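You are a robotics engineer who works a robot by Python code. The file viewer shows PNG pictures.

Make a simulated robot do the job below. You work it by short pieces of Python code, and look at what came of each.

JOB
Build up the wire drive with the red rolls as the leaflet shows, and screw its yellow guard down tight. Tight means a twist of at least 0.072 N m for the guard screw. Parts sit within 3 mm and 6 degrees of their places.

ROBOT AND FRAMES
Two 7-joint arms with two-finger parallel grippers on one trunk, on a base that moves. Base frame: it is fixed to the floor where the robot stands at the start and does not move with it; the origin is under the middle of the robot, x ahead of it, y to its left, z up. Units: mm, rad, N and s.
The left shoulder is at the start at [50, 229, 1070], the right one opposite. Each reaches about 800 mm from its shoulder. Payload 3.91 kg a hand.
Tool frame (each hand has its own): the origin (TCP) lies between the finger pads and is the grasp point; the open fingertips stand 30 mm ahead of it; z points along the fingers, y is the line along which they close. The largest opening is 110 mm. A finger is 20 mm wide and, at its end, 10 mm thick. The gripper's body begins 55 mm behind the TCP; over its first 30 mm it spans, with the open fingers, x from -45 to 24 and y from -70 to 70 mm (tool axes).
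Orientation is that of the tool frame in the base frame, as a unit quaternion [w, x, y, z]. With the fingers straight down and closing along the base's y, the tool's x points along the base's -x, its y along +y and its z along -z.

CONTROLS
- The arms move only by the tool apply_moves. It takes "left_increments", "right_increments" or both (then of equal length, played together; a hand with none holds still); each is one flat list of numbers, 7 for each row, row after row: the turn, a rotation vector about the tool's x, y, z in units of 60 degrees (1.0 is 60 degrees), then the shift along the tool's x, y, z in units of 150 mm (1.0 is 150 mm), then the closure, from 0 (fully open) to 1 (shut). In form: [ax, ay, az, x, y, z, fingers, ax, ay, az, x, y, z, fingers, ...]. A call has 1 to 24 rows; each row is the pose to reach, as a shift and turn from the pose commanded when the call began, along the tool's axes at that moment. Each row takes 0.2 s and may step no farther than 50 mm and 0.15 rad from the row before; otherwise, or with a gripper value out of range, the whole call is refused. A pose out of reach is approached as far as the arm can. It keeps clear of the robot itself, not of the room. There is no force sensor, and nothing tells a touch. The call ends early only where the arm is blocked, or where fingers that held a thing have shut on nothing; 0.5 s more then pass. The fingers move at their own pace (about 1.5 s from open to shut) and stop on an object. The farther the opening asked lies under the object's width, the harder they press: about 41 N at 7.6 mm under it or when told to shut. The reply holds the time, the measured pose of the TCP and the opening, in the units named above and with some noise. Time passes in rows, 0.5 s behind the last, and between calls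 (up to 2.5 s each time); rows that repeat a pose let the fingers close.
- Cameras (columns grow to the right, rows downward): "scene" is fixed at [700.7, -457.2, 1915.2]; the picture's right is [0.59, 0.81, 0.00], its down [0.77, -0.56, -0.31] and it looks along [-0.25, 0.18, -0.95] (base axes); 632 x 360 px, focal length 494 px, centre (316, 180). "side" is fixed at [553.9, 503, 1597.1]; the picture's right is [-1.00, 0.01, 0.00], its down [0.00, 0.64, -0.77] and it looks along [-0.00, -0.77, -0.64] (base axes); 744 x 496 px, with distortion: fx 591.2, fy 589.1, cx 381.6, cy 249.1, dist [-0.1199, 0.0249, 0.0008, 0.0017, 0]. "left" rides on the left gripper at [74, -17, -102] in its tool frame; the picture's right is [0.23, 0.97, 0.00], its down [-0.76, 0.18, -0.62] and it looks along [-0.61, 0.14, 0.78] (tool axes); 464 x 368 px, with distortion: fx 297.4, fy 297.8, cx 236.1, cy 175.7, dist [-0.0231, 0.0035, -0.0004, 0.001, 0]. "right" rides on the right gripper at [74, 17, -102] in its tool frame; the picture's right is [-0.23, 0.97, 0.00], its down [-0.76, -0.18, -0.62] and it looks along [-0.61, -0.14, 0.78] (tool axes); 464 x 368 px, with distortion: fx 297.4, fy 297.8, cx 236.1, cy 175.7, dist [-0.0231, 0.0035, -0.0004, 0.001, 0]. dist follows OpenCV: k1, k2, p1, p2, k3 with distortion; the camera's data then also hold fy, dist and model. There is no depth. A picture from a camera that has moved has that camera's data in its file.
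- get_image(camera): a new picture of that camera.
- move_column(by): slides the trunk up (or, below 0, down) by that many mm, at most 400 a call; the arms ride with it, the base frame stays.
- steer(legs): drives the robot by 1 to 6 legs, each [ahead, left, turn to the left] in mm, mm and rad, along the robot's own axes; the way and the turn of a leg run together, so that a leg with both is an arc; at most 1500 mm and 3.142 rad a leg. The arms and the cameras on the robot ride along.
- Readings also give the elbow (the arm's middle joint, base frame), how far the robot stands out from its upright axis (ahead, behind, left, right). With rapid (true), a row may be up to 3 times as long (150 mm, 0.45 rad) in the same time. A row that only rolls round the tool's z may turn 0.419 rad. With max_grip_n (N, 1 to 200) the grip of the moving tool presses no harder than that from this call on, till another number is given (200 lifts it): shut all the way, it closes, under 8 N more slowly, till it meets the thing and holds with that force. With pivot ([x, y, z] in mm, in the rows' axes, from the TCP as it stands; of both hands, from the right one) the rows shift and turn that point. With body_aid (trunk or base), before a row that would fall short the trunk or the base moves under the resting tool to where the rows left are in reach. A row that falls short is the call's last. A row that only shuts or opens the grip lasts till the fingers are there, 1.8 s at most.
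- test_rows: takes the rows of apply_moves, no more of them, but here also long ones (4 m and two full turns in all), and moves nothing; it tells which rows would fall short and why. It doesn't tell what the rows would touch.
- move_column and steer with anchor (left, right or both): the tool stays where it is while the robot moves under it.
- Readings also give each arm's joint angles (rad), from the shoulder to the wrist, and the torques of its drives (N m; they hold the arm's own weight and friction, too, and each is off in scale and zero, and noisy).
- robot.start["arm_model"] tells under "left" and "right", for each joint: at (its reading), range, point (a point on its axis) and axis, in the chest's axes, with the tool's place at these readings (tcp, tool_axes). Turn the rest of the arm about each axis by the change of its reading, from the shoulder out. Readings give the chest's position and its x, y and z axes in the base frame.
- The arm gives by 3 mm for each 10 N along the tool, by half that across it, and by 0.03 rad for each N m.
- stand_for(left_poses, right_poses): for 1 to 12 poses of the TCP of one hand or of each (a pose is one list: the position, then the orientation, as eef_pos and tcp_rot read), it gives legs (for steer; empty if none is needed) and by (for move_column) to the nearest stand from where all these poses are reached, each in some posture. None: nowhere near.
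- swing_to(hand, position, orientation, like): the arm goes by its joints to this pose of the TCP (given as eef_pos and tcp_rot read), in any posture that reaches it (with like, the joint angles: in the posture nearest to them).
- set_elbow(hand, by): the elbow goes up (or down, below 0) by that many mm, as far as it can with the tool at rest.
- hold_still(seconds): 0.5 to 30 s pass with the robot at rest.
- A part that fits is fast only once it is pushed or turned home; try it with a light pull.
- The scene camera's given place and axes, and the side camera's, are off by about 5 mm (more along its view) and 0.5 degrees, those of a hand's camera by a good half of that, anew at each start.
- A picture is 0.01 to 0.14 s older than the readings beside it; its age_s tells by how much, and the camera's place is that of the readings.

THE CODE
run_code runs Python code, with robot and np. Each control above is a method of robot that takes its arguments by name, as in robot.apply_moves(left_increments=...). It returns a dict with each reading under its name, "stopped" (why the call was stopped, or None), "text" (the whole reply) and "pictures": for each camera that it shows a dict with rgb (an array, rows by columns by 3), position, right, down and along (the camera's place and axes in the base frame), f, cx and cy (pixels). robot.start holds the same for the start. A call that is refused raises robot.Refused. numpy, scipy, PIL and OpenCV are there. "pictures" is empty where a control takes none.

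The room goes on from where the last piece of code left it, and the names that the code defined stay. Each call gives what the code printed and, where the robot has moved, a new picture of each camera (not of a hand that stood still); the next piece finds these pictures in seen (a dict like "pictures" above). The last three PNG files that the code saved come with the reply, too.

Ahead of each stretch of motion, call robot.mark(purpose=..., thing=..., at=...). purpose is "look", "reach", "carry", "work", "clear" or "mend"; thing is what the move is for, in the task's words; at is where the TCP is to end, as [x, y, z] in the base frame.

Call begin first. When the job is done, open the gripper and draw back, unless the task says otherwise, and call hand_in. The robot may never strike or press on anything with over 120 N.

Request:
begin()

```text
The code runs in /workdir/runs/start0.
clock: 0.0
left_eef_pos: [479.9, 236.3, 1077.7]
left_tcp_rot: [0.0, 0.0, 1.0, 0.0]
left_width: 110.2
left_joint angles: [1.833, 0.731, -1.314, 1.496, -1.391, 2.011, -2.309]
left_joint torques: [13.68, -1.28, 6.98, -1.26, 0.07, -0.11, -0.06]
left_elbow: [284.9, 422.4, 1137.0]
right_eef_pos: [331.7, -118.7, 1129.3]
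right_tcp_rot: [0.0, -0.001, 1.0, 0.0]
right_width: 110.0
right_joint angles: [1.976, 0.583, -1.178, 1.88, -1.011, 2.011, -1.646]
right_joint torques: [9.93, -0.43, 5.14, -2.85, 0.01, -0.08, -0.05]
right_elbow: [294.0, -383.7, 1184.6]
trunk travel left (down, up): [-290.0, 213.0]
robot x, y, heading: [0.9, 3.4, -0.0]
stands out: [529.0, 295.0, 491.0, 451.0]
chest position: [0.4, -0.7, 1070.1]
chest axes: [[1.0, 0.0, 0.0], [0.0, 1.0, 0.0], [0.0, 0.0, 1.0]]
at 0 s; pictures: scene, right, left, side
```

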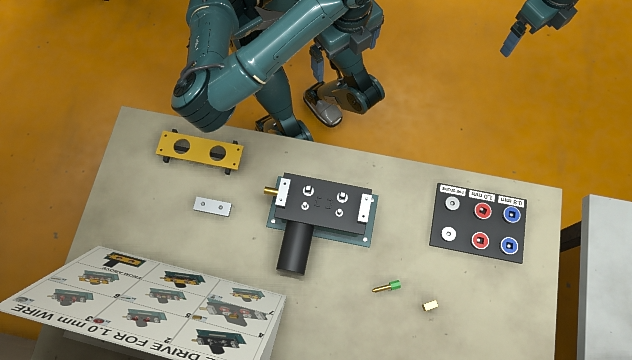

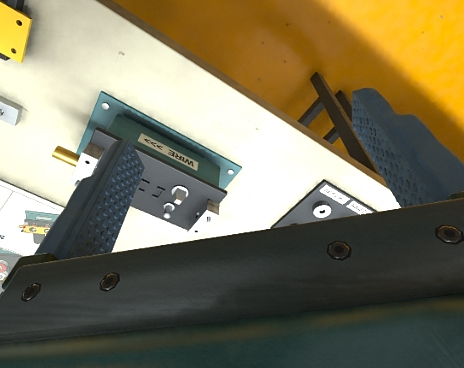

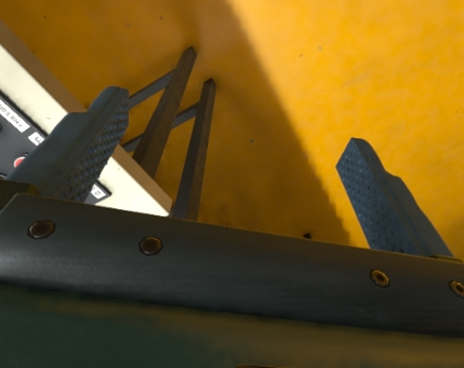

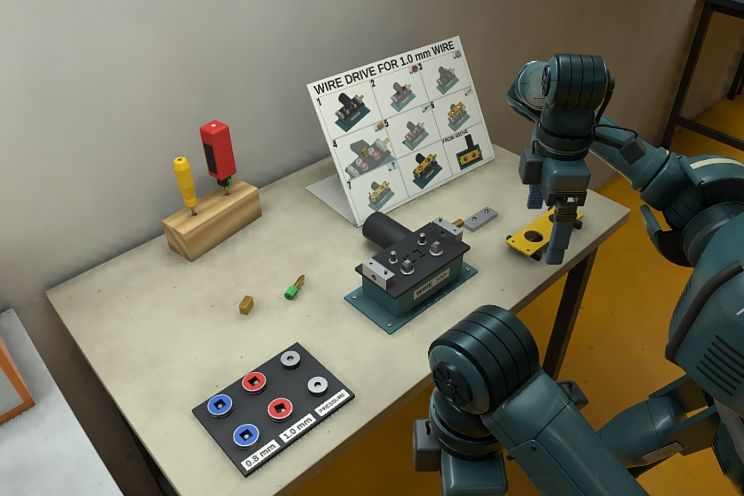

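```python
from PIL import Image
import cv2
print(robot.start.keys())
print(robot.start['text'])
P=robot.start['pictures']
for k,v in P.items():
    print(k,{a:(b if a!='rgb' else b.shape) for a,b in v.items()})
print(robot.start['arm_model'])
def crop(img,box,s,name):
    im=Image.fromarray(img).crop(box)
    im=im.resize((int(im.width*s),int(im.height*s)),Image.LANCZOS); im.save(name)
crop(P['side']['rgb'],(290,20,520,240),5,'a.png')
crop(P['scene']['rgb'],(0,230,300,360),5,'b.png')
crop(P['side']['rgb'],(330,180,600,350),5,'c.png')
```

```text
dict_keys(['stopped', 'text', 'clock', 'left_eef_pos', 'left_tcp_rot', 'left_width', 'left_joint angles', 'left_joint torques', 'left_elbow', 'right_eef_pos', 'right_tcp_rot', 'right_width', 'right_joint angles', 'right_joint torques', 'right_elbow', 'trunk travel left (down, up)', 'robot x, y, heading', 'stands out', 'chest position', 'chest axes', 'pictures', 'arm_model'])
clock: 0.0
left_eef_pos: [479.9, 236.3, 1077.7]
left_tcp_rot: [0.0, 0.0, 1.0, 0.0]
left_width: 110.2
left_joint angles: [1.833, 0.731, -1.314, 1.496, -1.391, 2.011, -2.309]
left_joint torques: [13.68, -1.28, 6.98, -1.26, 0.07, -0.11, -0.06]
left_elbow: [284.9, 422.4, 1137.0]
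right_eef_pos: [331.7, -118.7, 1129.3]
right_tcp_rot: [0.0, -0.001, 1.0, 0.0]
right_width: 110.0
right_joint angles: [1.976, 0.583, -1.178, 1.88, -1.011, 2.011, -1.646]
right_joint torques: [9.93, -0.43, 5.14, -2.85, 0.01, -0.08, -0.05]
right_elbow: [294.0, -383.7, 1184.6]
trunk travel left (down, up): [-290.0, 213.0]
robot x, y, heading: [0.9, 3.4, -0.0]
stands out: [529.0, 295.0, 491.0, 451.0]
chest position: [0.4, -0.7, 1070.1]
chest axes: [[1.0, 0.0, 0.0], [0.0, 1.0, 0.0], [0.0, 0.0, 1.0]]
scene {'position': array([ 700.7, -457.2, 1915.2]), 'right': array([0.5865, 0.81  , 0.    ]), 'down': array([ 0.7688, -0.5567, -0.3147]), 'along': array([-0.2549,  0.1846, -0.9492]), 'f': 494.5, 'cx': 316.0, 'cy': 180.0, 'age_s': 0.1, 'rgb': (360, 632, 3)}
right {'position': array([ 258.4, -101.5, 1230.9]), 'right': array([ 2.287e-01,  9.734e-01, -5.000e-04]), 'down': array([ 0.7613, -0.1785,  0.6232]), 'along': array([ 0.6066, -0.143 , -0.782 ]), 'f': 297.4, 'cx': 236.1, 'cy': 175.7, 'fy': 297.8, 'dist': array([-0.0231,  0.0035, -0.0004,  0.001 ,  0.    ]), 'model': 'radial', 'age_s': 0.108, 'rgb': (368, 464, 3)}
left {'position': array([ 406.6,  220. , 1179.8]), 'right': array([-2.283e-01,  9.736e-01, -3.000e-04]), 'down': array([0.7622, 0.1789, 0.6221]), 'along': array([ 0.6057,  0.1417, -0.7829]), 'f': 297.4, 'cx': 236.1, 'cy': 175.7, 'fy': 297.8, 'dist': array([-0.0231,  0.0035, -0.0004,  0.001 ,  0.    ]), 'model': 'radial', 'age_s': 0.107, 'rgb': (368, 464, 3)}
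side {'position': array([ 553.9,  503. , 1597.1]), 'right': array([-1.    ,  0.0051,  0.    ]), 'down': array([ 0.0033,  0.6428, -0.766 ]), 'along': array([-0.0039, -0.766 , -0.6428]), 'f': 591.2, 'cx': 381.6, 'cy': 249.1, 'fy': 589.1, 'dist': array([-0.1199,  0.0249,  0.0008,  0.0017,  0.    ]), 'model': 'radial', 'age_s': 0.108, 'rgb': (496, 744, 3)}
{'left': {'at': [1.8319, 0.73112, -1.31388, 1.49627, -1.3919, 2.00992, -2.30942], 'range': [[-1.15192, 2.96706], [-0.40143, 2.56563], [-2.56563, 2.56563], [0.03491, 2.51327], [-2.86234, 2.86234], [-2.00713, 2.00713], [-3.00197, 3.00197]], 'point': [[50.0, 164.6, 0.0], [50.0, 229.0, 0.0], [116.9, 291.1, 17.9], [284.1, 421.6, 67.8], [356.2, 371.8, 111.8], [480.8, 235.5, 198.6], [480.8, 235.5, 143.6]], 'axis': [[0.0, -1.0, 0.0], [-0.2581, 0.0, 0.9661], [-0.7192, -0.6677, -0.1921], [0.4135, -0.1891, -0.8907], [-0.6104, 0.6682, -0.4253], [0.7384, 0.6744, -0.0002], [0.0001, 0.0002, 1.0]], 'slides': [False, False, False, False, False, False, False], 'tcp': [480.7, 235.5, 8.6], 'tool_axes': [[-1.0, -0.0015, 0.0001], [-0.0015, 1.0, -0.0002], [-0.0001, -0.0002, -1.0]]}, 'right': {'at': [1.97484, 0.58259, -1.1788, 1.8792, -1.01124, 2.00992, -1.64619], 'range': [[-1.15192, 2.96706], [-0.40143, 2.56563], [-2.56563, 2.56563], [0.03491, 2.51327], [-2.86234, 2.86234], [-2.00713, 2.00713], [-3.00197, 3.00197]], 'point': [[50.0, -164.6, 0.0], [50.0, -229.0, 0.0], [121.4, -280.2, 30.5], [294.4, -384.1, 112.8], [317.6, -303.3, 163.3], [331.7, -119.2, 250.1], [331.6, -119.2, 195.1]], 'axis': [[0.0, -1.0, 0.0], [0.3932, 0.0, -0.9195], [0.7678, -0.5501, 0.3283], [-0.5566, -0.3191, 0.767], [0.0691, 0.9023, 0.4255], [-0.9971, 0.0763, 0.0002], [-0.0001, 0.0004, -1.0]], 'slides': [False, False, False, False, False, False, False], 'tcp': [331.6, -119.1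, 60.1], 'tool_axes': [[-1.0, 0.0009, 0.0001], [0.0009, 1.0, 0.0004], [-0.0001, 0.0004, -1.0]]}}
at 0 s; pictures: a.png, b.png, c.png
```

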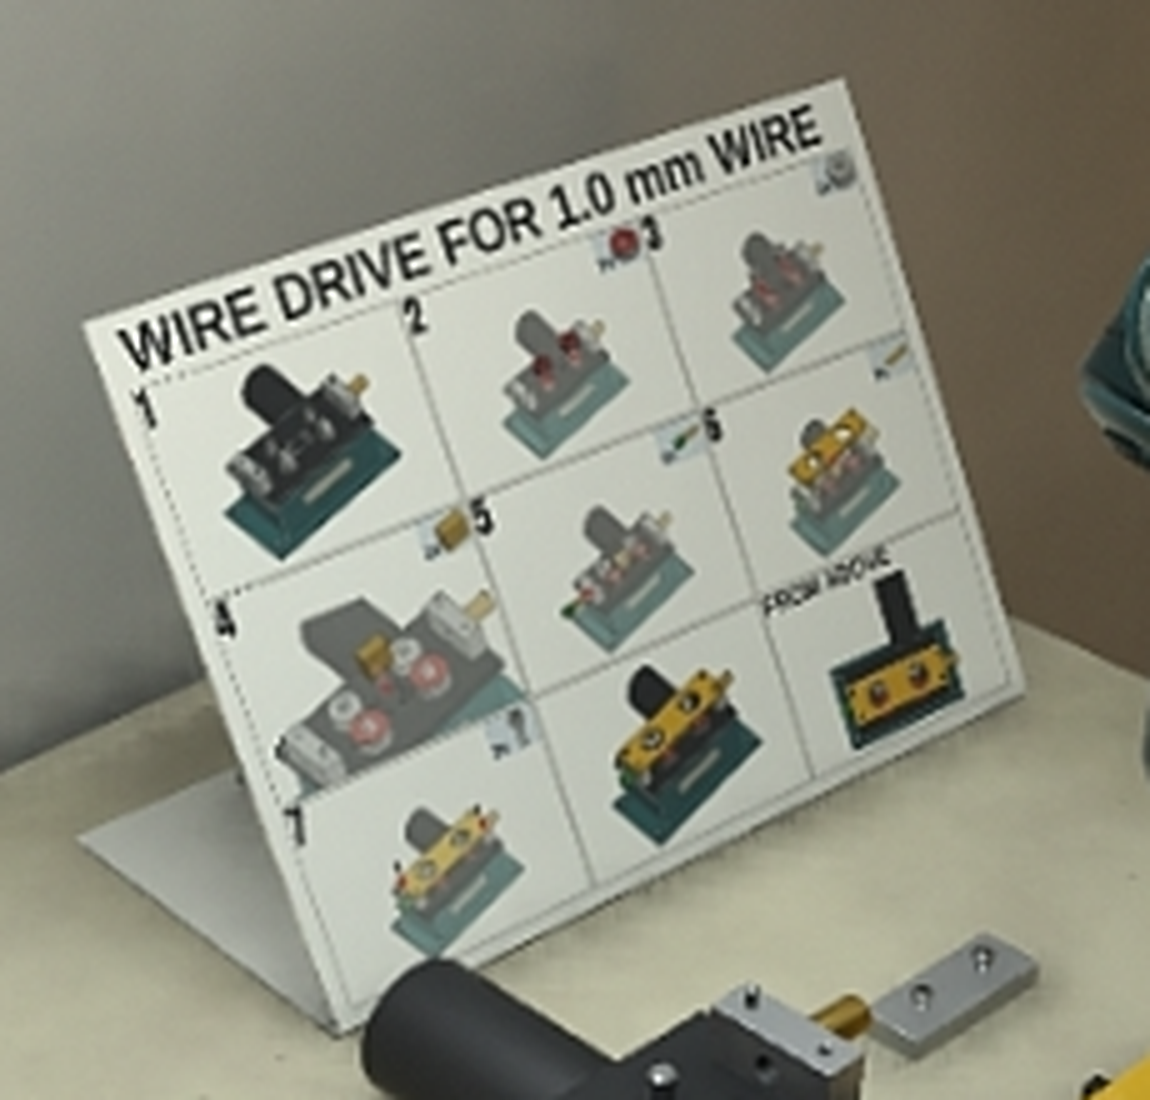

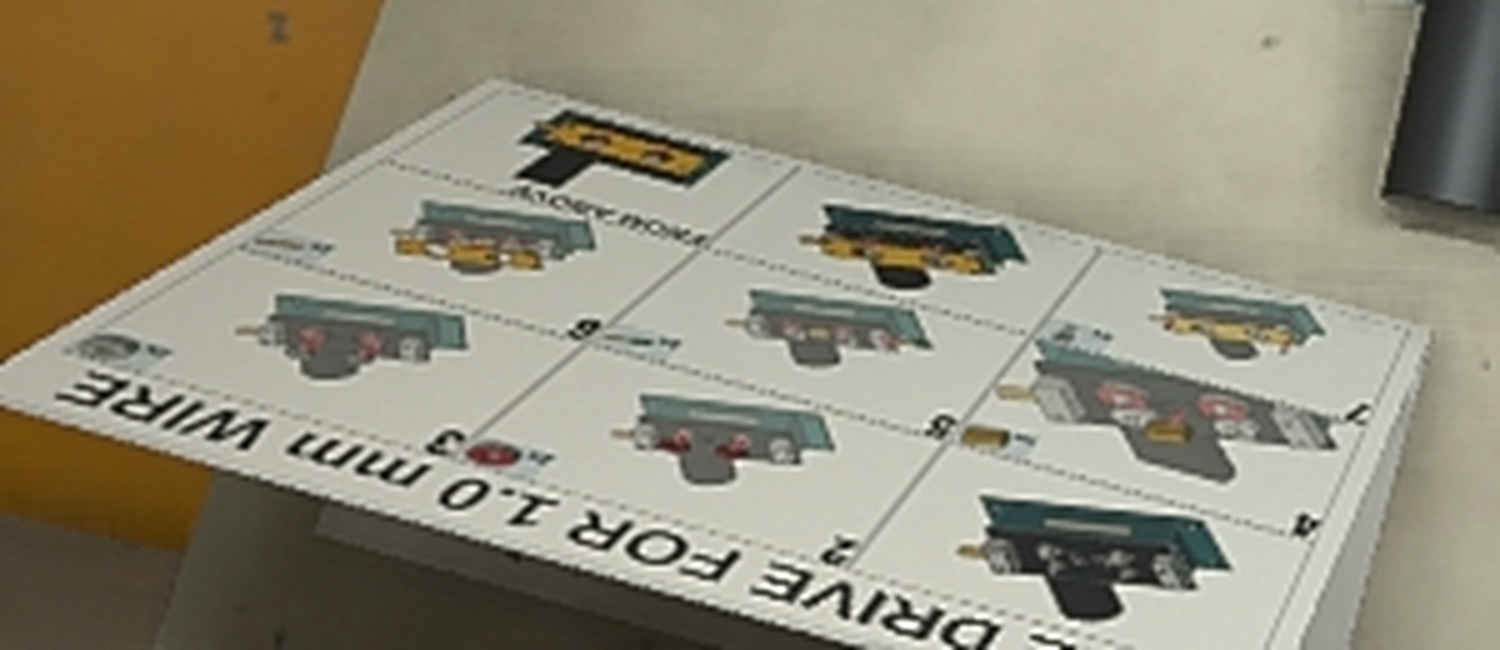

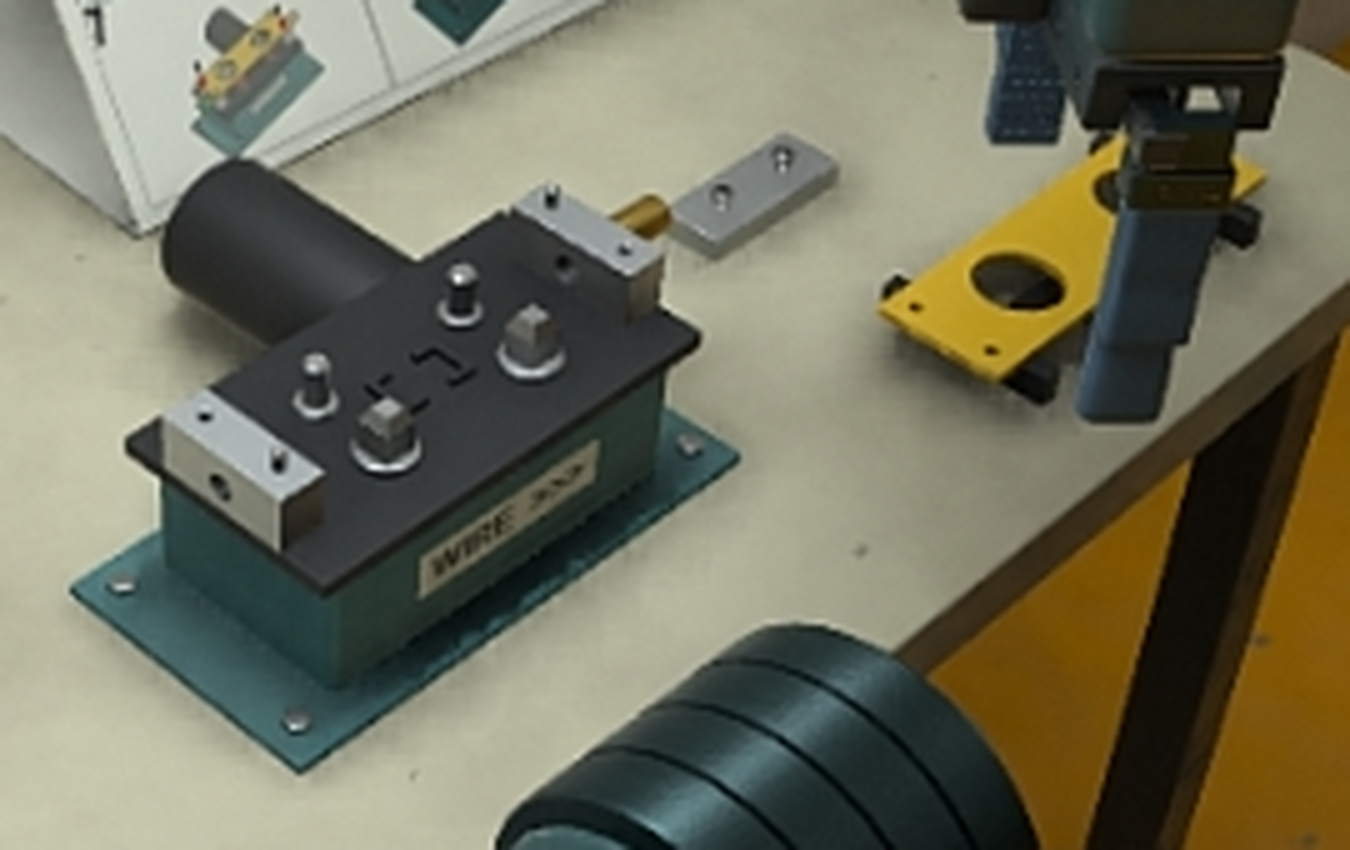

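```python
def avg(cam,n=8):
    ims=[]
    for i in range(n):
        r=robot.get_image(camera=cam); p=r['pictures'][cam]; ims.append(p['rgb'].astype(float))
    q=dict(p); q['rgb']=np.clip(np.mean(ims,0)+.5,0,255).astype(np.uint8); q['std']=np.std(ims,0).mean()
    return q,r
S0,r=avg('side',12); C0,r=avg('scene',12)
print(r['text'],S0['std'],C0['std'])
crop(S0['rgb'],(150,105,330,330),5,'a.png')
crop(S0['rgb'],(180,330,370,485),6,'b.png')
crop(C0['rgb'],(140,115,400,290),5,'c.png')
```

```text
taken 0.7192178329216702 0.7358752643932183
at 0 s; pictures: a.png, b.png, c.png
```

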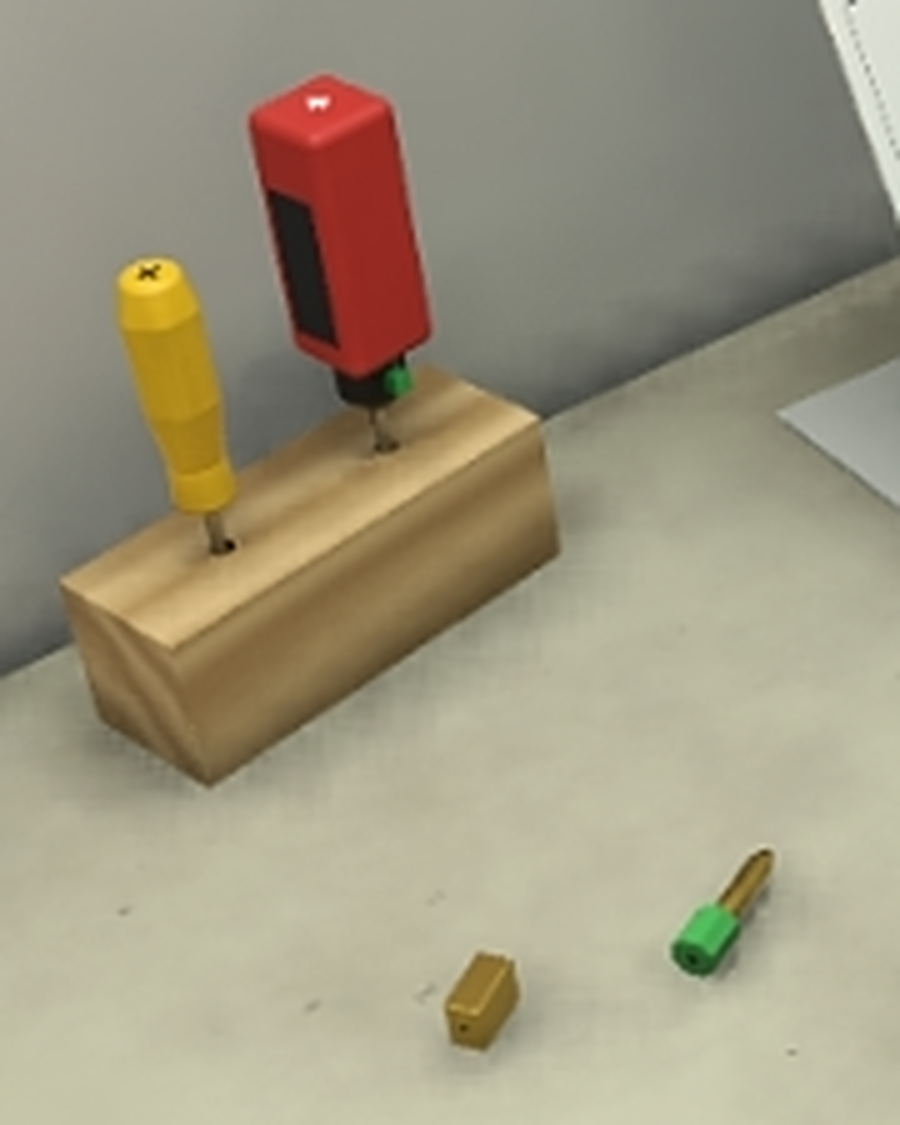

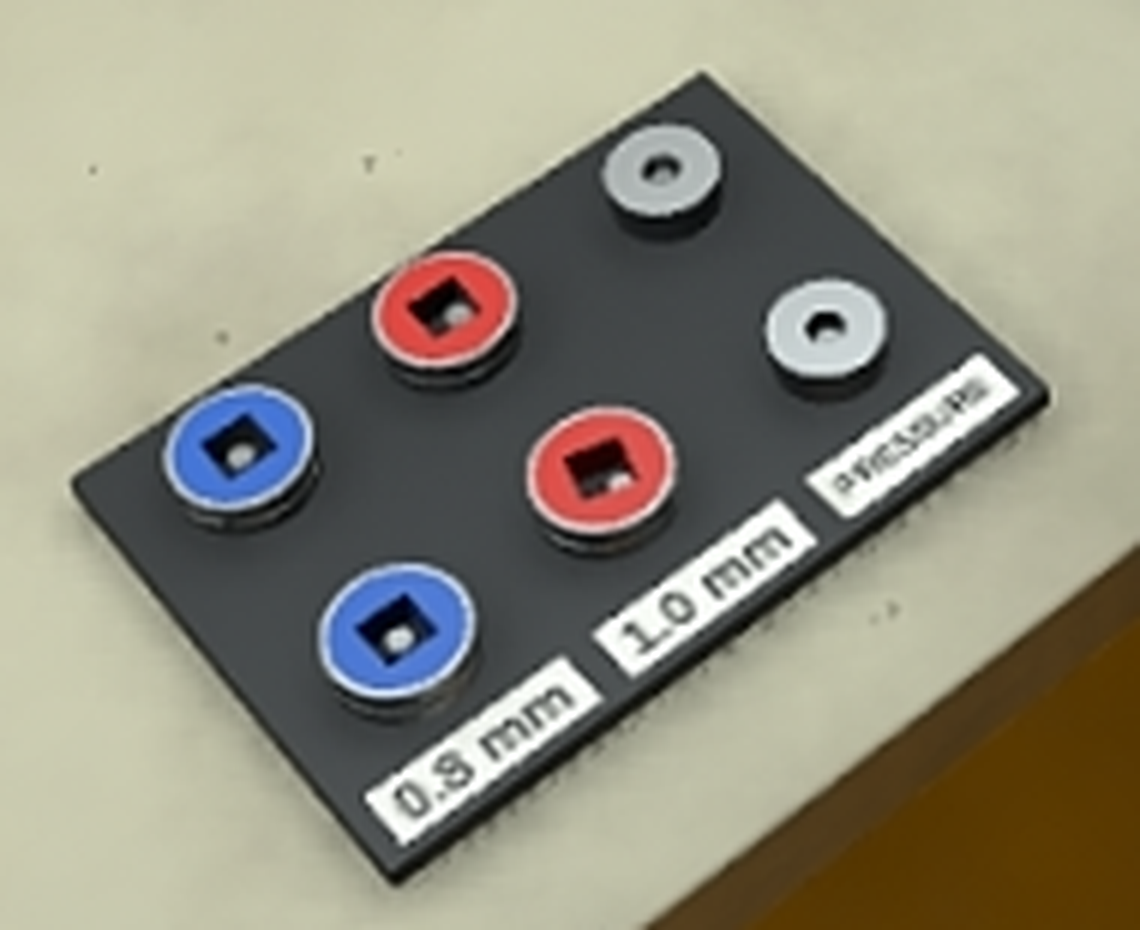

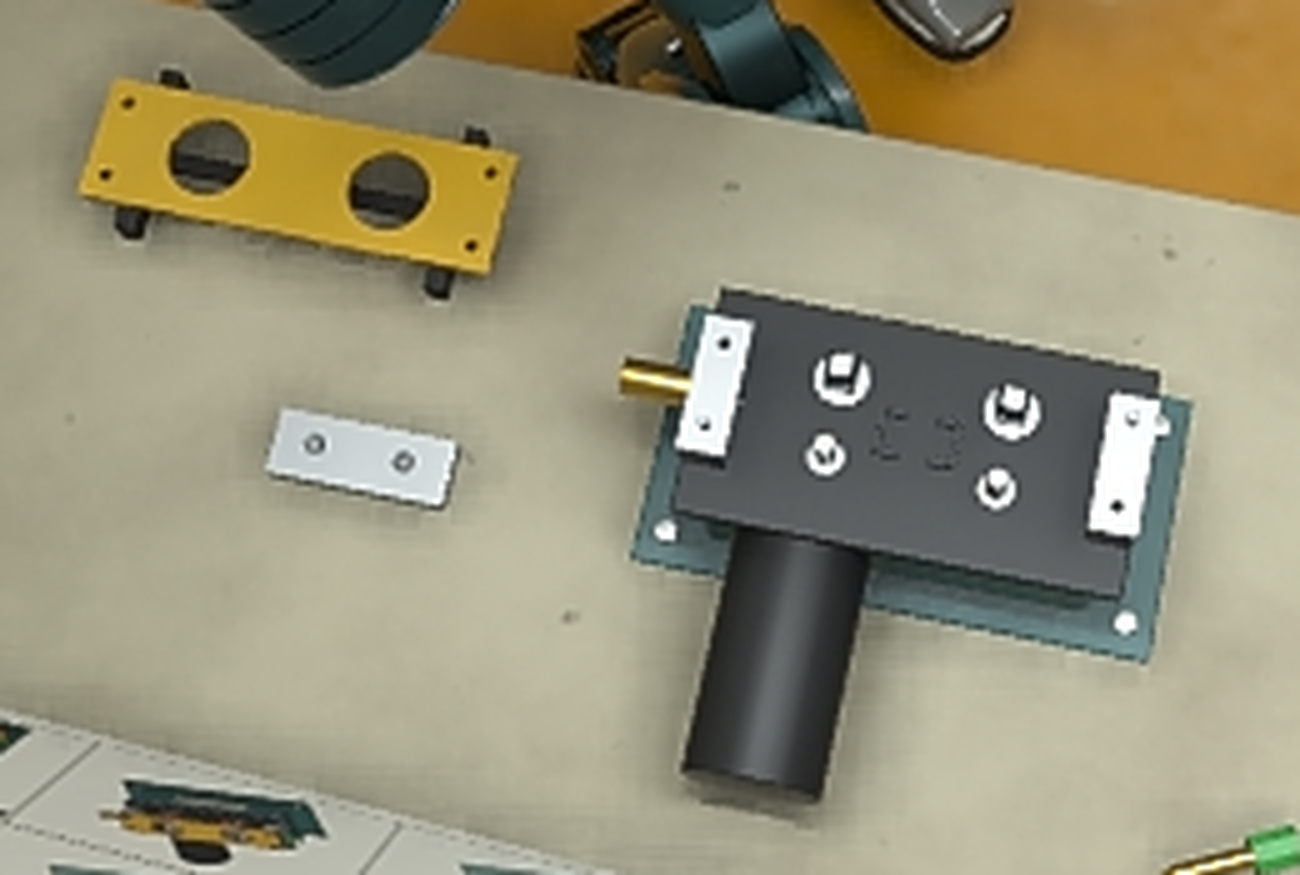

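```python
src=np.float32([[290+82/5,20+322/5],[290+843/5,20+78/5],[290+1026/5,20+695/5],[290+337/5,20+1035/5]])-0.5
W,H=1500,1200
M=cv2.getPerspectiveTransform(src,np.float32([[0,0],[W,0],[W,H],[0,H]]))
w=cv2.warpPerspective(S0['rgb'],M,(W,H),flags=cv2.INTER_LANCZOS4)
Image.fromarray(w).save('a.png')
crop(C0['rgb'],(360,170,540,320),7,'b.png')
R0,r=avg('right',8)
crop(R0['rgb'],(0,0,464,300),3,'c.png')
```

```text
at 0 s; pictures: a.png, b.png, c.png
```

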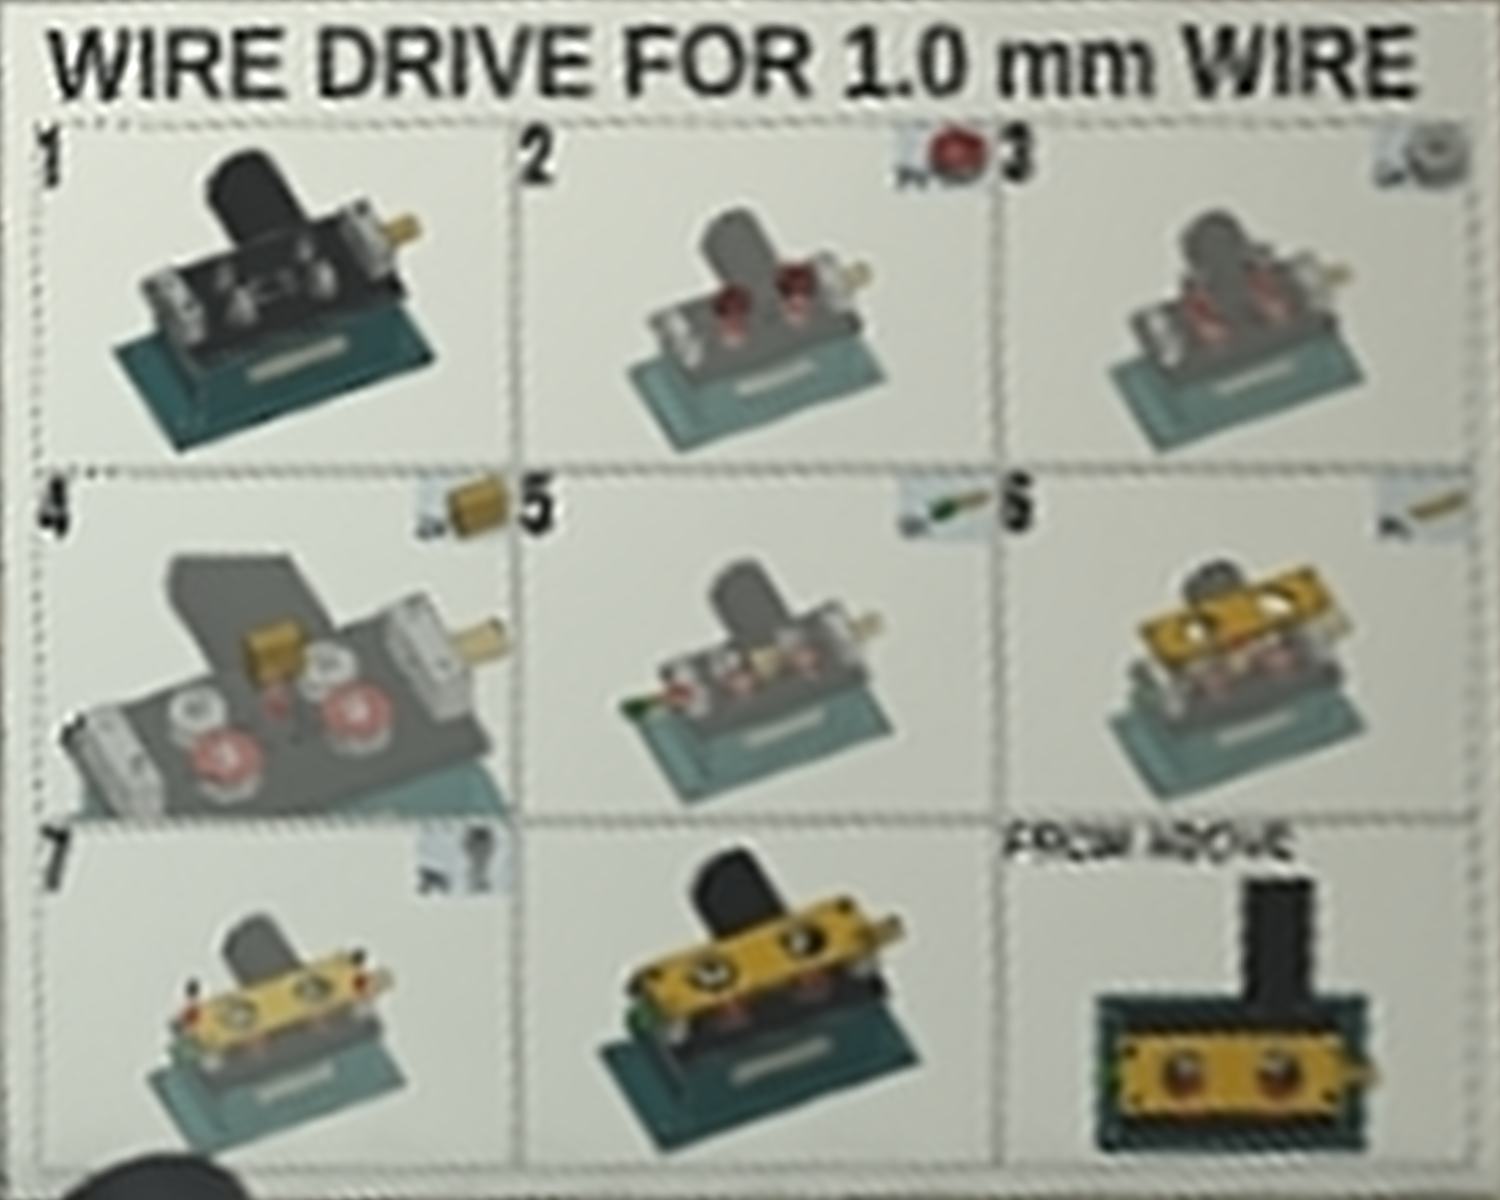

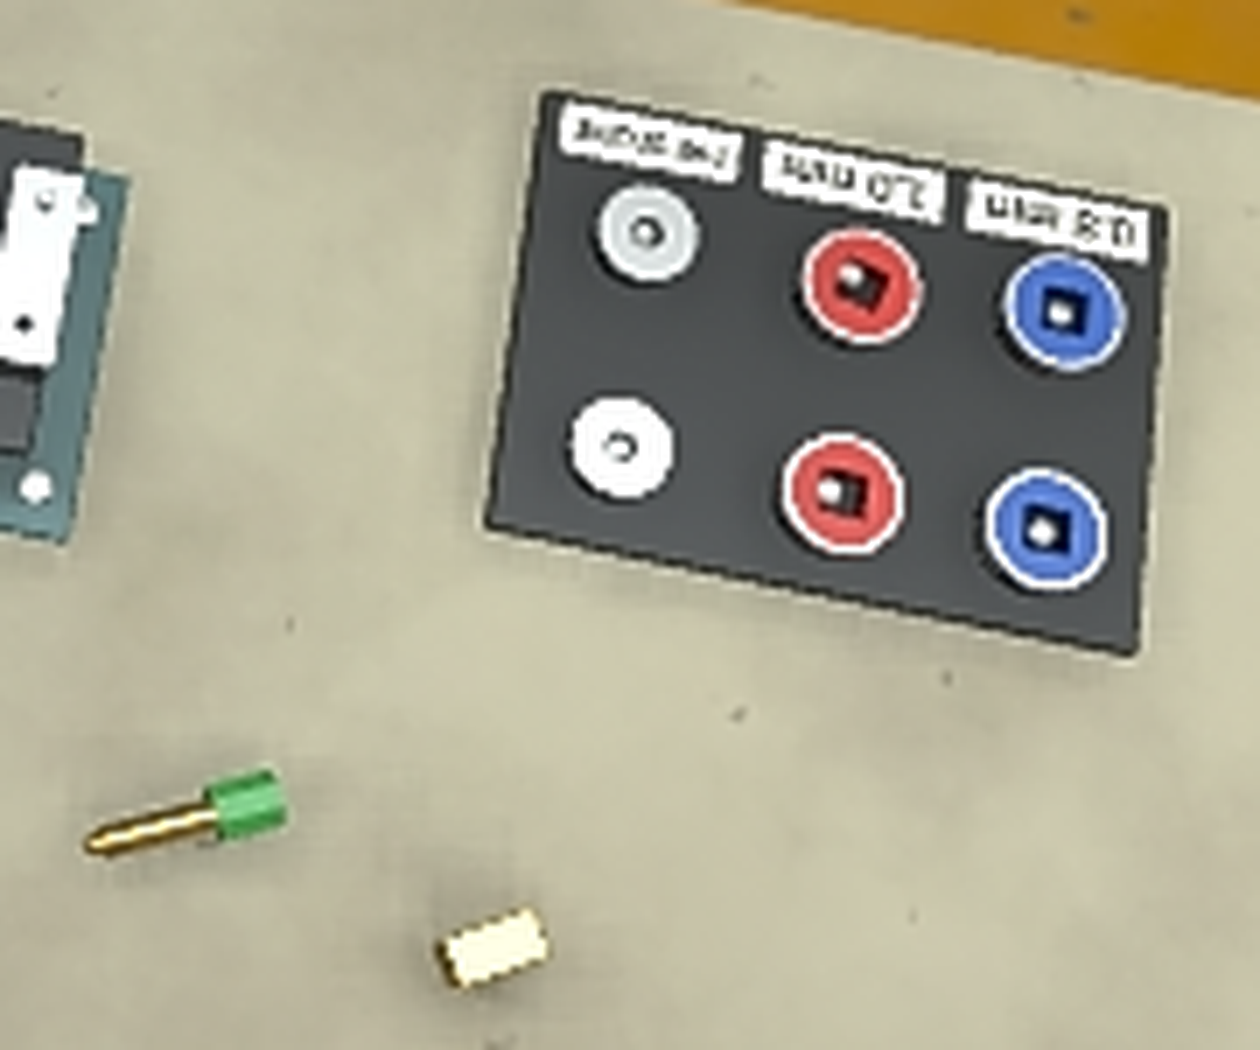

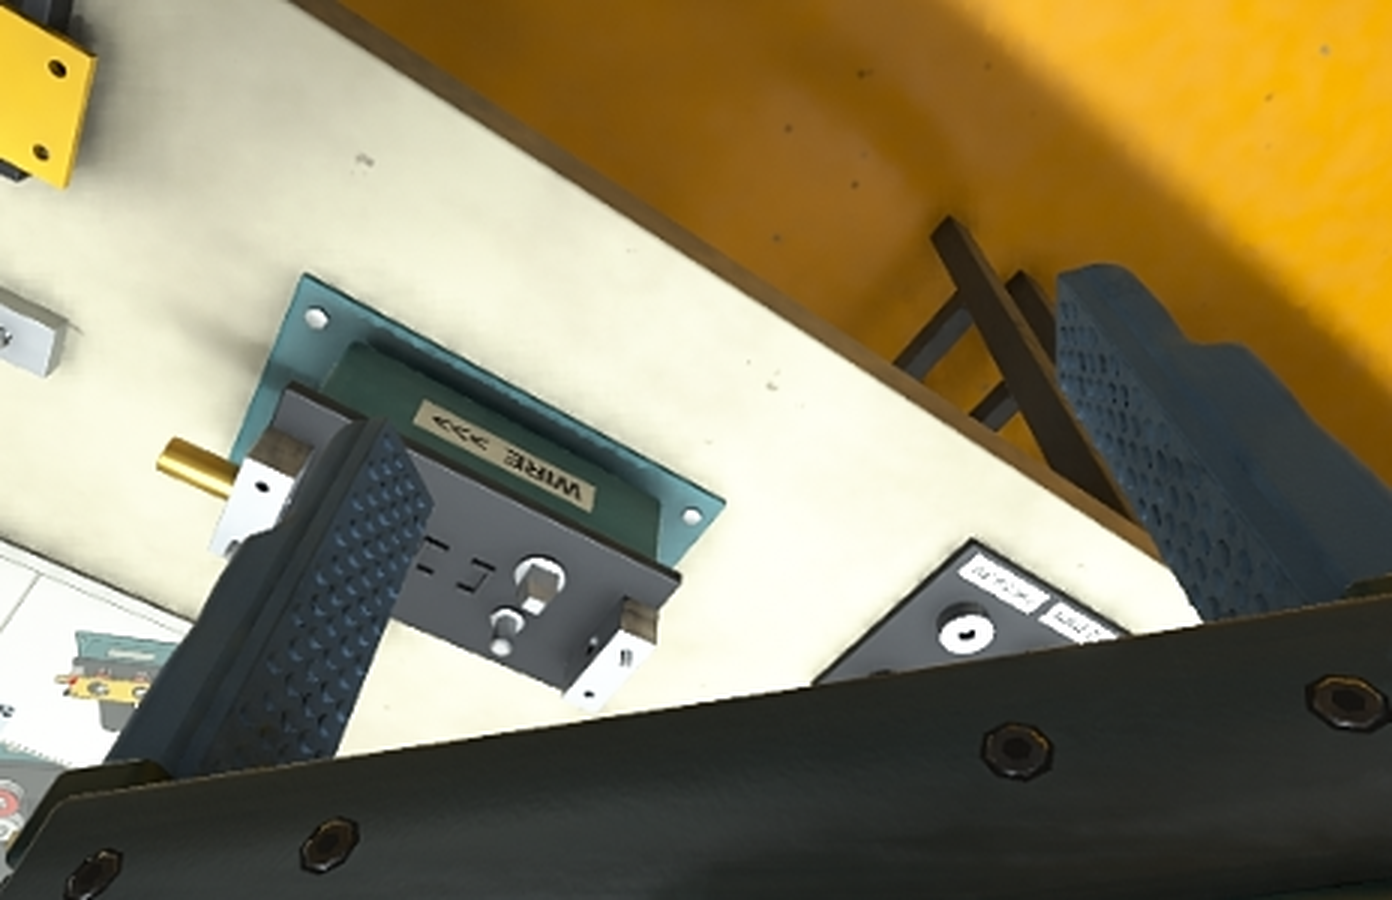

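```python
from scipy.spatial.transform import Rotation as Rot
from scipy.optimize import least_squares
np.set_printoptions(precision=2,suppress=True,linewidth=160)
class Cam:
    def __init__(s,p):
        s.pos=np.array(p['position'],float); R=np.array([p['right'],p['down'],p['along']],float).T
        u,_,v=np.linalg.svd(R); s.R=u@v
        s.fx=p['f']; s.fy=p.get('fy',p['f']); s.cx=p['cx']; s.cy=p['cy']; s.d=np.array(p.get('dist',np.zeros(5)),float)
        s.rgb=p.get('rgb')
    def copy(s):
        import copy; return copy.copy(s)
    def proj(s,X):
        X=np.asarray(X,float); q=(X-s.pos)@s.R
        x=q[...,0]/q[...,2]; y=q[...,1]/q[...,2]; r2=x*x+y*y; k1,k2,p1,p2,k3=s.d
        g=1+k1*r2+k2*r2*r2+k3*r2**3
        xd=x*g+2*p1*x*y+p2*(r2+2*x*x); yd=y*g+p1*(r2+2*y*y)+2*p2*x*y
        return np.stack([s.fx*xd+s.cx,s.fy*yd+s.cy],-1)
    def ray(s,uv):
        uv=np.asarray(uv,float); xd=(uv[...,0]-s.cx)/s.fx; yd=(uv[...,1]-s.cy)/s.fy; x=xd.copy(); y=yd.copy(); k1,k2,p1,p2,k3=s.d
        for i in range(12):
            r2=x*x+y*y; g=1+k1*r2+k2*r2*r2+k3*r2**3
            x,y=(xd-2*p1*x*y-p2*(r2+2*x*x))/g,(yd-p1*(r2+2*y*y)-2*p2*x*y)/g
        d=np.stack([x,y,np.ones_like(x)],-1)@s.R.T
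        return d/np.linalg.norm(d,axis=-1,keepdims=True)
    def onz(s,uv,z):
        d=s.ray(uv); t=(z-s.pos[2])/d[...,2]; return s.pos+d*np.asarray(t)[...,None]
def tri(obs):
    A=np.zeros((3,3)); b=np.zeros(3)
    for c,uv in obs:
        d=c.ray(uv); Q=np.eye(3)-np.outer(d,d); A+=Q; b+=Q@c.pos
    X=np.linalg.solve(A,b)
    return X,[np.round(c.proj(X)-uv,1).tolist() for c,uv in obs]
cS=Cam(S0); cC=Cam(C0); cR=Cam(R0)
f=lambda o,s:(lambda x,y:np.array([o[0]+x/s,o[1]+y/s]))
s1=f((330,180),5); s2=f((150,105),5); s3=f((180,330),6); c1=f((140,115),5); c2=f((360,170),7); r1=f((0,0),3)
F={
'inhole':dict(side=s1(205,416),scene=c1(1117,506),R0=r1(589,694)),
'outhole':dict(side=s1(625,250),scene=c1(724,343),R0=r1(262,486)),
'sq1':dict(side=s1(386,410),scene=c1(1014,398),R0=r1(533,603)),
'sq2':dict(side=s1(534,316),scene=c1(843,366)),
'pin1':dict(side=s1(316,362),scene=c1(998,480),R0=r1(501,647)),
'pin2':dict(side=s1(461,272),scene=c1(826,447)),
'scr1':dict(side=s1(722,194),scene=c1(404,461)),
'scr2':dict(side=s1(784,156),scene=c1(315,443)),
'gh1':dict(side=s1(916,306),scene=c1(471,245),R0=r1(41,152)),
'gh2':dict(side=s1(991,350),scene=c1(491,173),R0=r1(58,68)),
'baseFL':dict(side=s1(300,770),scene=c1(1192,402),R0=r1(725,501)),
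'baseBL':dict(side=s1(70,591),scene=c1(1147,658)),
'baseFR':dict(side=s1(740,456),scene=c1(690,306),R0=r1(304,274)),
'pA':dict(side=s3(826,329),scene=c2(648,233),R0=r1(966,635)),
'pB':dict(side=s3(662,171),scene=c2(621,447)),
'rA':dict(side=s3(602,470),scene=c2(862,286)),
'rB':dict(side=s3(445,310),scene=c2(844,494)),
'bA':dict(side=s3(398,631),scene=c2(1065,312)),
'bB':dict(side=s3(239,447),scene=c2(1047,529)),
'brass':dict(side=s2(480,984),scene=c2(495,946)),
'tip':dict(side=s2(768,853),scene=c2(85,848)),
'green':dict(side=s2(692,958),scene=c2(282,796)),
}
cams=dict(side=cS,scene=cC,R0=cR)
for k,o in F.items():
    X,e=tri([(cams[c],uv) for c,uv in o.items()]); print(k,X,e)
```

```text
inhole [ 563.77 -234.51  947.59] [[2.4, -0.0], [2.4, 1.2], [-1.7, -0.0]]
outhole [ 415.73 -323.17  948.1 ] [[1.9, -0.1], [2.7, 1.6], [-3.5, -0.7]]
sq1 [ 503.11 -240.63  945.2 ] [[2.5, -0.3], [2.3, 1.4], [-1.7, -0.2]]
sq2 [ 449.83 -291.12  944.99] [[2.3, -0.6], [1.3, 1.5]]
pin1 [ 526.59 -265.95  944.39] [[2.1, -0.0], [2.5, 1.2], [-2.2, -0.2]]
pin2 [ 473.7  -316.67  944.31] [[2.3, -0.5], [1.3, 1.6]]
scr1 [ 354.64 -459.07  871.91] [[2.4, -0.7], [1.4, 1.8]]
scr2 [ 324.99 -486.24  871.41] [[2.4, -0.8], [1.5, 1.9]]
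gh1 [ 291.37 -379.02  876.42] [[1.6, -0.2], [2.7, 2.0], [-5.0, -2.1]]
gh2 [ 267.2  -352.96  875.96] [[1.5, -0.2], [2.6, 1.9], [-5.1, -2.6]]
baseFL [ 532.37 -158.47  857.62] [[2.5, -0.4], [1.9, 1.3], [-0.8, -0.2]]
baseBL [ 611.81 -245.91  855.49] [[2.9, -0.4], [1.7, 1.7]]
baseFR [ 366.28 -313.12  858.43] [[1.9, -0.4], [2.8, 1.7], [-3.3, -1.4]]
pA [643.71 -42.76 873.56] [[2.5, -0.8], [1.8, 1.1], [-0.3, -0.5]]
pB [690.25 -94.24 871.73] [[2.7, -0.3], [1.6, 1.3]]
rA [695.17  -0.24 872.01] [[2.7, -0.3], [1.5, 1.2]]
rB [740.97 -48.5  871.62] [[2.6, -0.2], [1.5, 1.2]]
bA [738.19  45.44 871.76] [[2.7, -0.2], [1.5, 1.1]]
bB [785.4   -5.68 872.09] [[2.9, -0.2], [1.7, 1.2]]
brass [ 781.85 -221.11  870.7 ] [[2.5, -0.1], [1.7, 1.5]]
tip [ 689.18 -299.87  860.55] [[2.5, -0.3], [1.6, 1.6]]
green [ 711.23 -242.91  862.11] [[2.3, -0.2], [1.5, 1.4]]
at 0 s; pictures: none, as the robot has not moved
```

```python
def pert(c,p):
    d=c.copy(); d.pos=c.pos+c.R@p[:3]; d.R=c.R@Rot.from_rotvec(p[3:]).as_matrix(); return d
names=list(F); cn=['side','scene','R0']
X0=np.array([tri([(cams[c],uv) for c,uv in F[k].items()])[0] for k in names])
sig={'side':np.r_[4,4,8,[.007]*3],'scene':np.r_[4,4,8,[.007]*3],'R0':np.r_[2,2,3,[.004]*3]}
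def res(x):
    out=[]; cc={c:pert(cams[c],x[6*i:6*i+6]*sig[c]) for i,c in enumerate(cn)}
    out.append(x[:18]); X=x[18:].reshape(-1,3)
    for k,Xi in zip(names,X):
        for c,uv in F[k].items(): out.append((cc[c].proj(Xi)-uv)/0.35)
    return np.concatenate(out)
sol=least_squares(res,np.r_[np.zeros(18),X0.ravel()])
print(sol.x[:18].reshape(3,6),np.sqrt(np.mean(sol.fun[18:]**2)))
cc={c:pert(cams[c],sol.x[6*i:6*i+6]*sig[c]) for i,c in enumerate(cn)}
XX=dict(zip(names,sol.x[18:].reshape(-1,3)))
d=XX['baseFL']-XX['baseFR']; th=np.arctan2(d[1],d[0]); print('angle',np.degrees(th))
U=np.array([np.cos(th),np.sin(th),0]); V=np.array([np.sin(th),-np.cos(th),0]); Z=np.array([0,0,1.])
uvz=lambda X:np.stack([np.asarray(X)@U,np.asarray(X)@V,np.asarray(X)[...,2]],-1)
for k in names: print(k,XX[k],uvz(XX[k]))
zt=XX['baseFL'][2]-4
sd=cc['side']; sc=cc['scene']
for p in [(210,787),(560,552),(100,720)]: print('blk',uvz(sd.onz(s2(*p),zt)))
B=sd.onz(s2(210,787),zt)
def height(c,B,uv):
    return least_squares(lambda z:c.proj(np.r_[B[:2],z])-uv,[B[2]]).x[0]
zb=height(sd,B,s2(172,650)); print(zb)
HY=sd.onz(s2(222,546),zb); HR=sd.onz(s2(386,446),zb)
print('yellow',HY,uvz(HY),height(sd,HY,s2(149,272)),height(sd,HY,s2(207,495)))
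print('red',HR,uvz(HR),height(sd,HR,s2(320,103)),height(sd,HR,s2(362,335)),height(sd,HR,s2(373,385)))
for p in [(122,107),(562,189),(557,355),(70,250)]: print('table',uvz(sc.onz(np.array(p,float),zt)))
for p in [(46,292),(630,209),(497,145),(166,493)]: print('table',uvz(sd.onz(np.array(p,float),zt)))
crop(C0['rgb'],(160,0,420,150),5,'a.png'); crop(S0['rgb'],(400,0,744,496),3,'b.png')
```

```text
[[-0.22 -0.02  0.05 -0.36  0.08  0.16]
 [ 0.56  0.36  0.37 -0.86  0.57 -0.45]
 [-0.21 -0.19 -0.5   0.04 -0.27  0.08]] 0.31675116238145323
angle 42.88945087648697
inhole [ 568.03 -235.1   943.77] [256.17 558.84 943.77]
outhole [ 419.   -324.3   943.62] [ 86.27 522.77 943.62]
sq1 [ 507.13 -241.52  940.77] [207.18 522.1  940.77]
sq2 [ 454.36 -290.07  941.16] [135.48 521.75 941.16]
pin1 [ 530.61 -266.68  940.38] [207.26 556.51 940.38]
pin2 [ 478.26 -315.6   940.54] [135.61 556.72 940.54]
scr1 [ 359.4  -458.03  866.95] [-48.41 580.18 866.95]
scr2 [ 329.72 -485.23  866.22] [-88.67 579.92 866.22]
gh1 [ 293.8  -380.23  871.1 ] [-43.52 478.54 871.1 ]
gh2 [ 269.4  -354.13  870.43] [-43.63 442.81 870.43]
baseFL [ 536.7  -158.79  852.26] [285.15 481.61 852.26]
baseBL [ 616.95 -244.85  852.15] [285.37 599.28 852.15]
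baseFR [ 369.38 -314.22  852.58] [ 56.77 481.61 852.58]
pA [648.48 -42.16 869.51] [446.43 472.24 869.51]
pB [695.25 -93.32 868.96] [445.87 541.55 868.96]
rA [700.11   0.61 869.25] [513.36 476.03 869.25]
rB [745.96 -47.61 869.1 ] [514.13 542.57 869.1 ]
bA [743.17  46.29 869.17] [576.   471.88 869.17]
bB [790.52  -4.81 869.75] [575.92 541.54 869.75]
brass [ 786.88 -220.08  868.3 ] [426.74 696.78 868.3 ]
tip [ 694.22 -298.79  857.56] [305.28 691.39 857.56]
green [ 716.21 -241.87  859.33] [360.13 664.66 859.33]
blk [435.91 879.22 848.26]
blk [249.18 911.26 848.26]
blk [448.45 946.65 848.26]
916.7334650582382
yellow [ 914.47 -412.3   916.73] [389.4  924.46 916.73] 1042.256227256657 941.566688556988
red [ 862.67 -479.55  916.73] [305.68 938.48 916.73] 1073.437699064251 970.4622735974401 946.6044953817543
table [-344.75  384.43  848.26]
table [689.54 383.43 848.26]
table [695.4  742.08 848.26]
table [-347.31  732.52  848.26]
table [686.58 998.32 848.26]
table [-347.7   383.92  848.26]
table [-348.72  754.01  848.26]
table [704.61 482.66 848.26]
at 0 s; pictures: a.png, b.png
```

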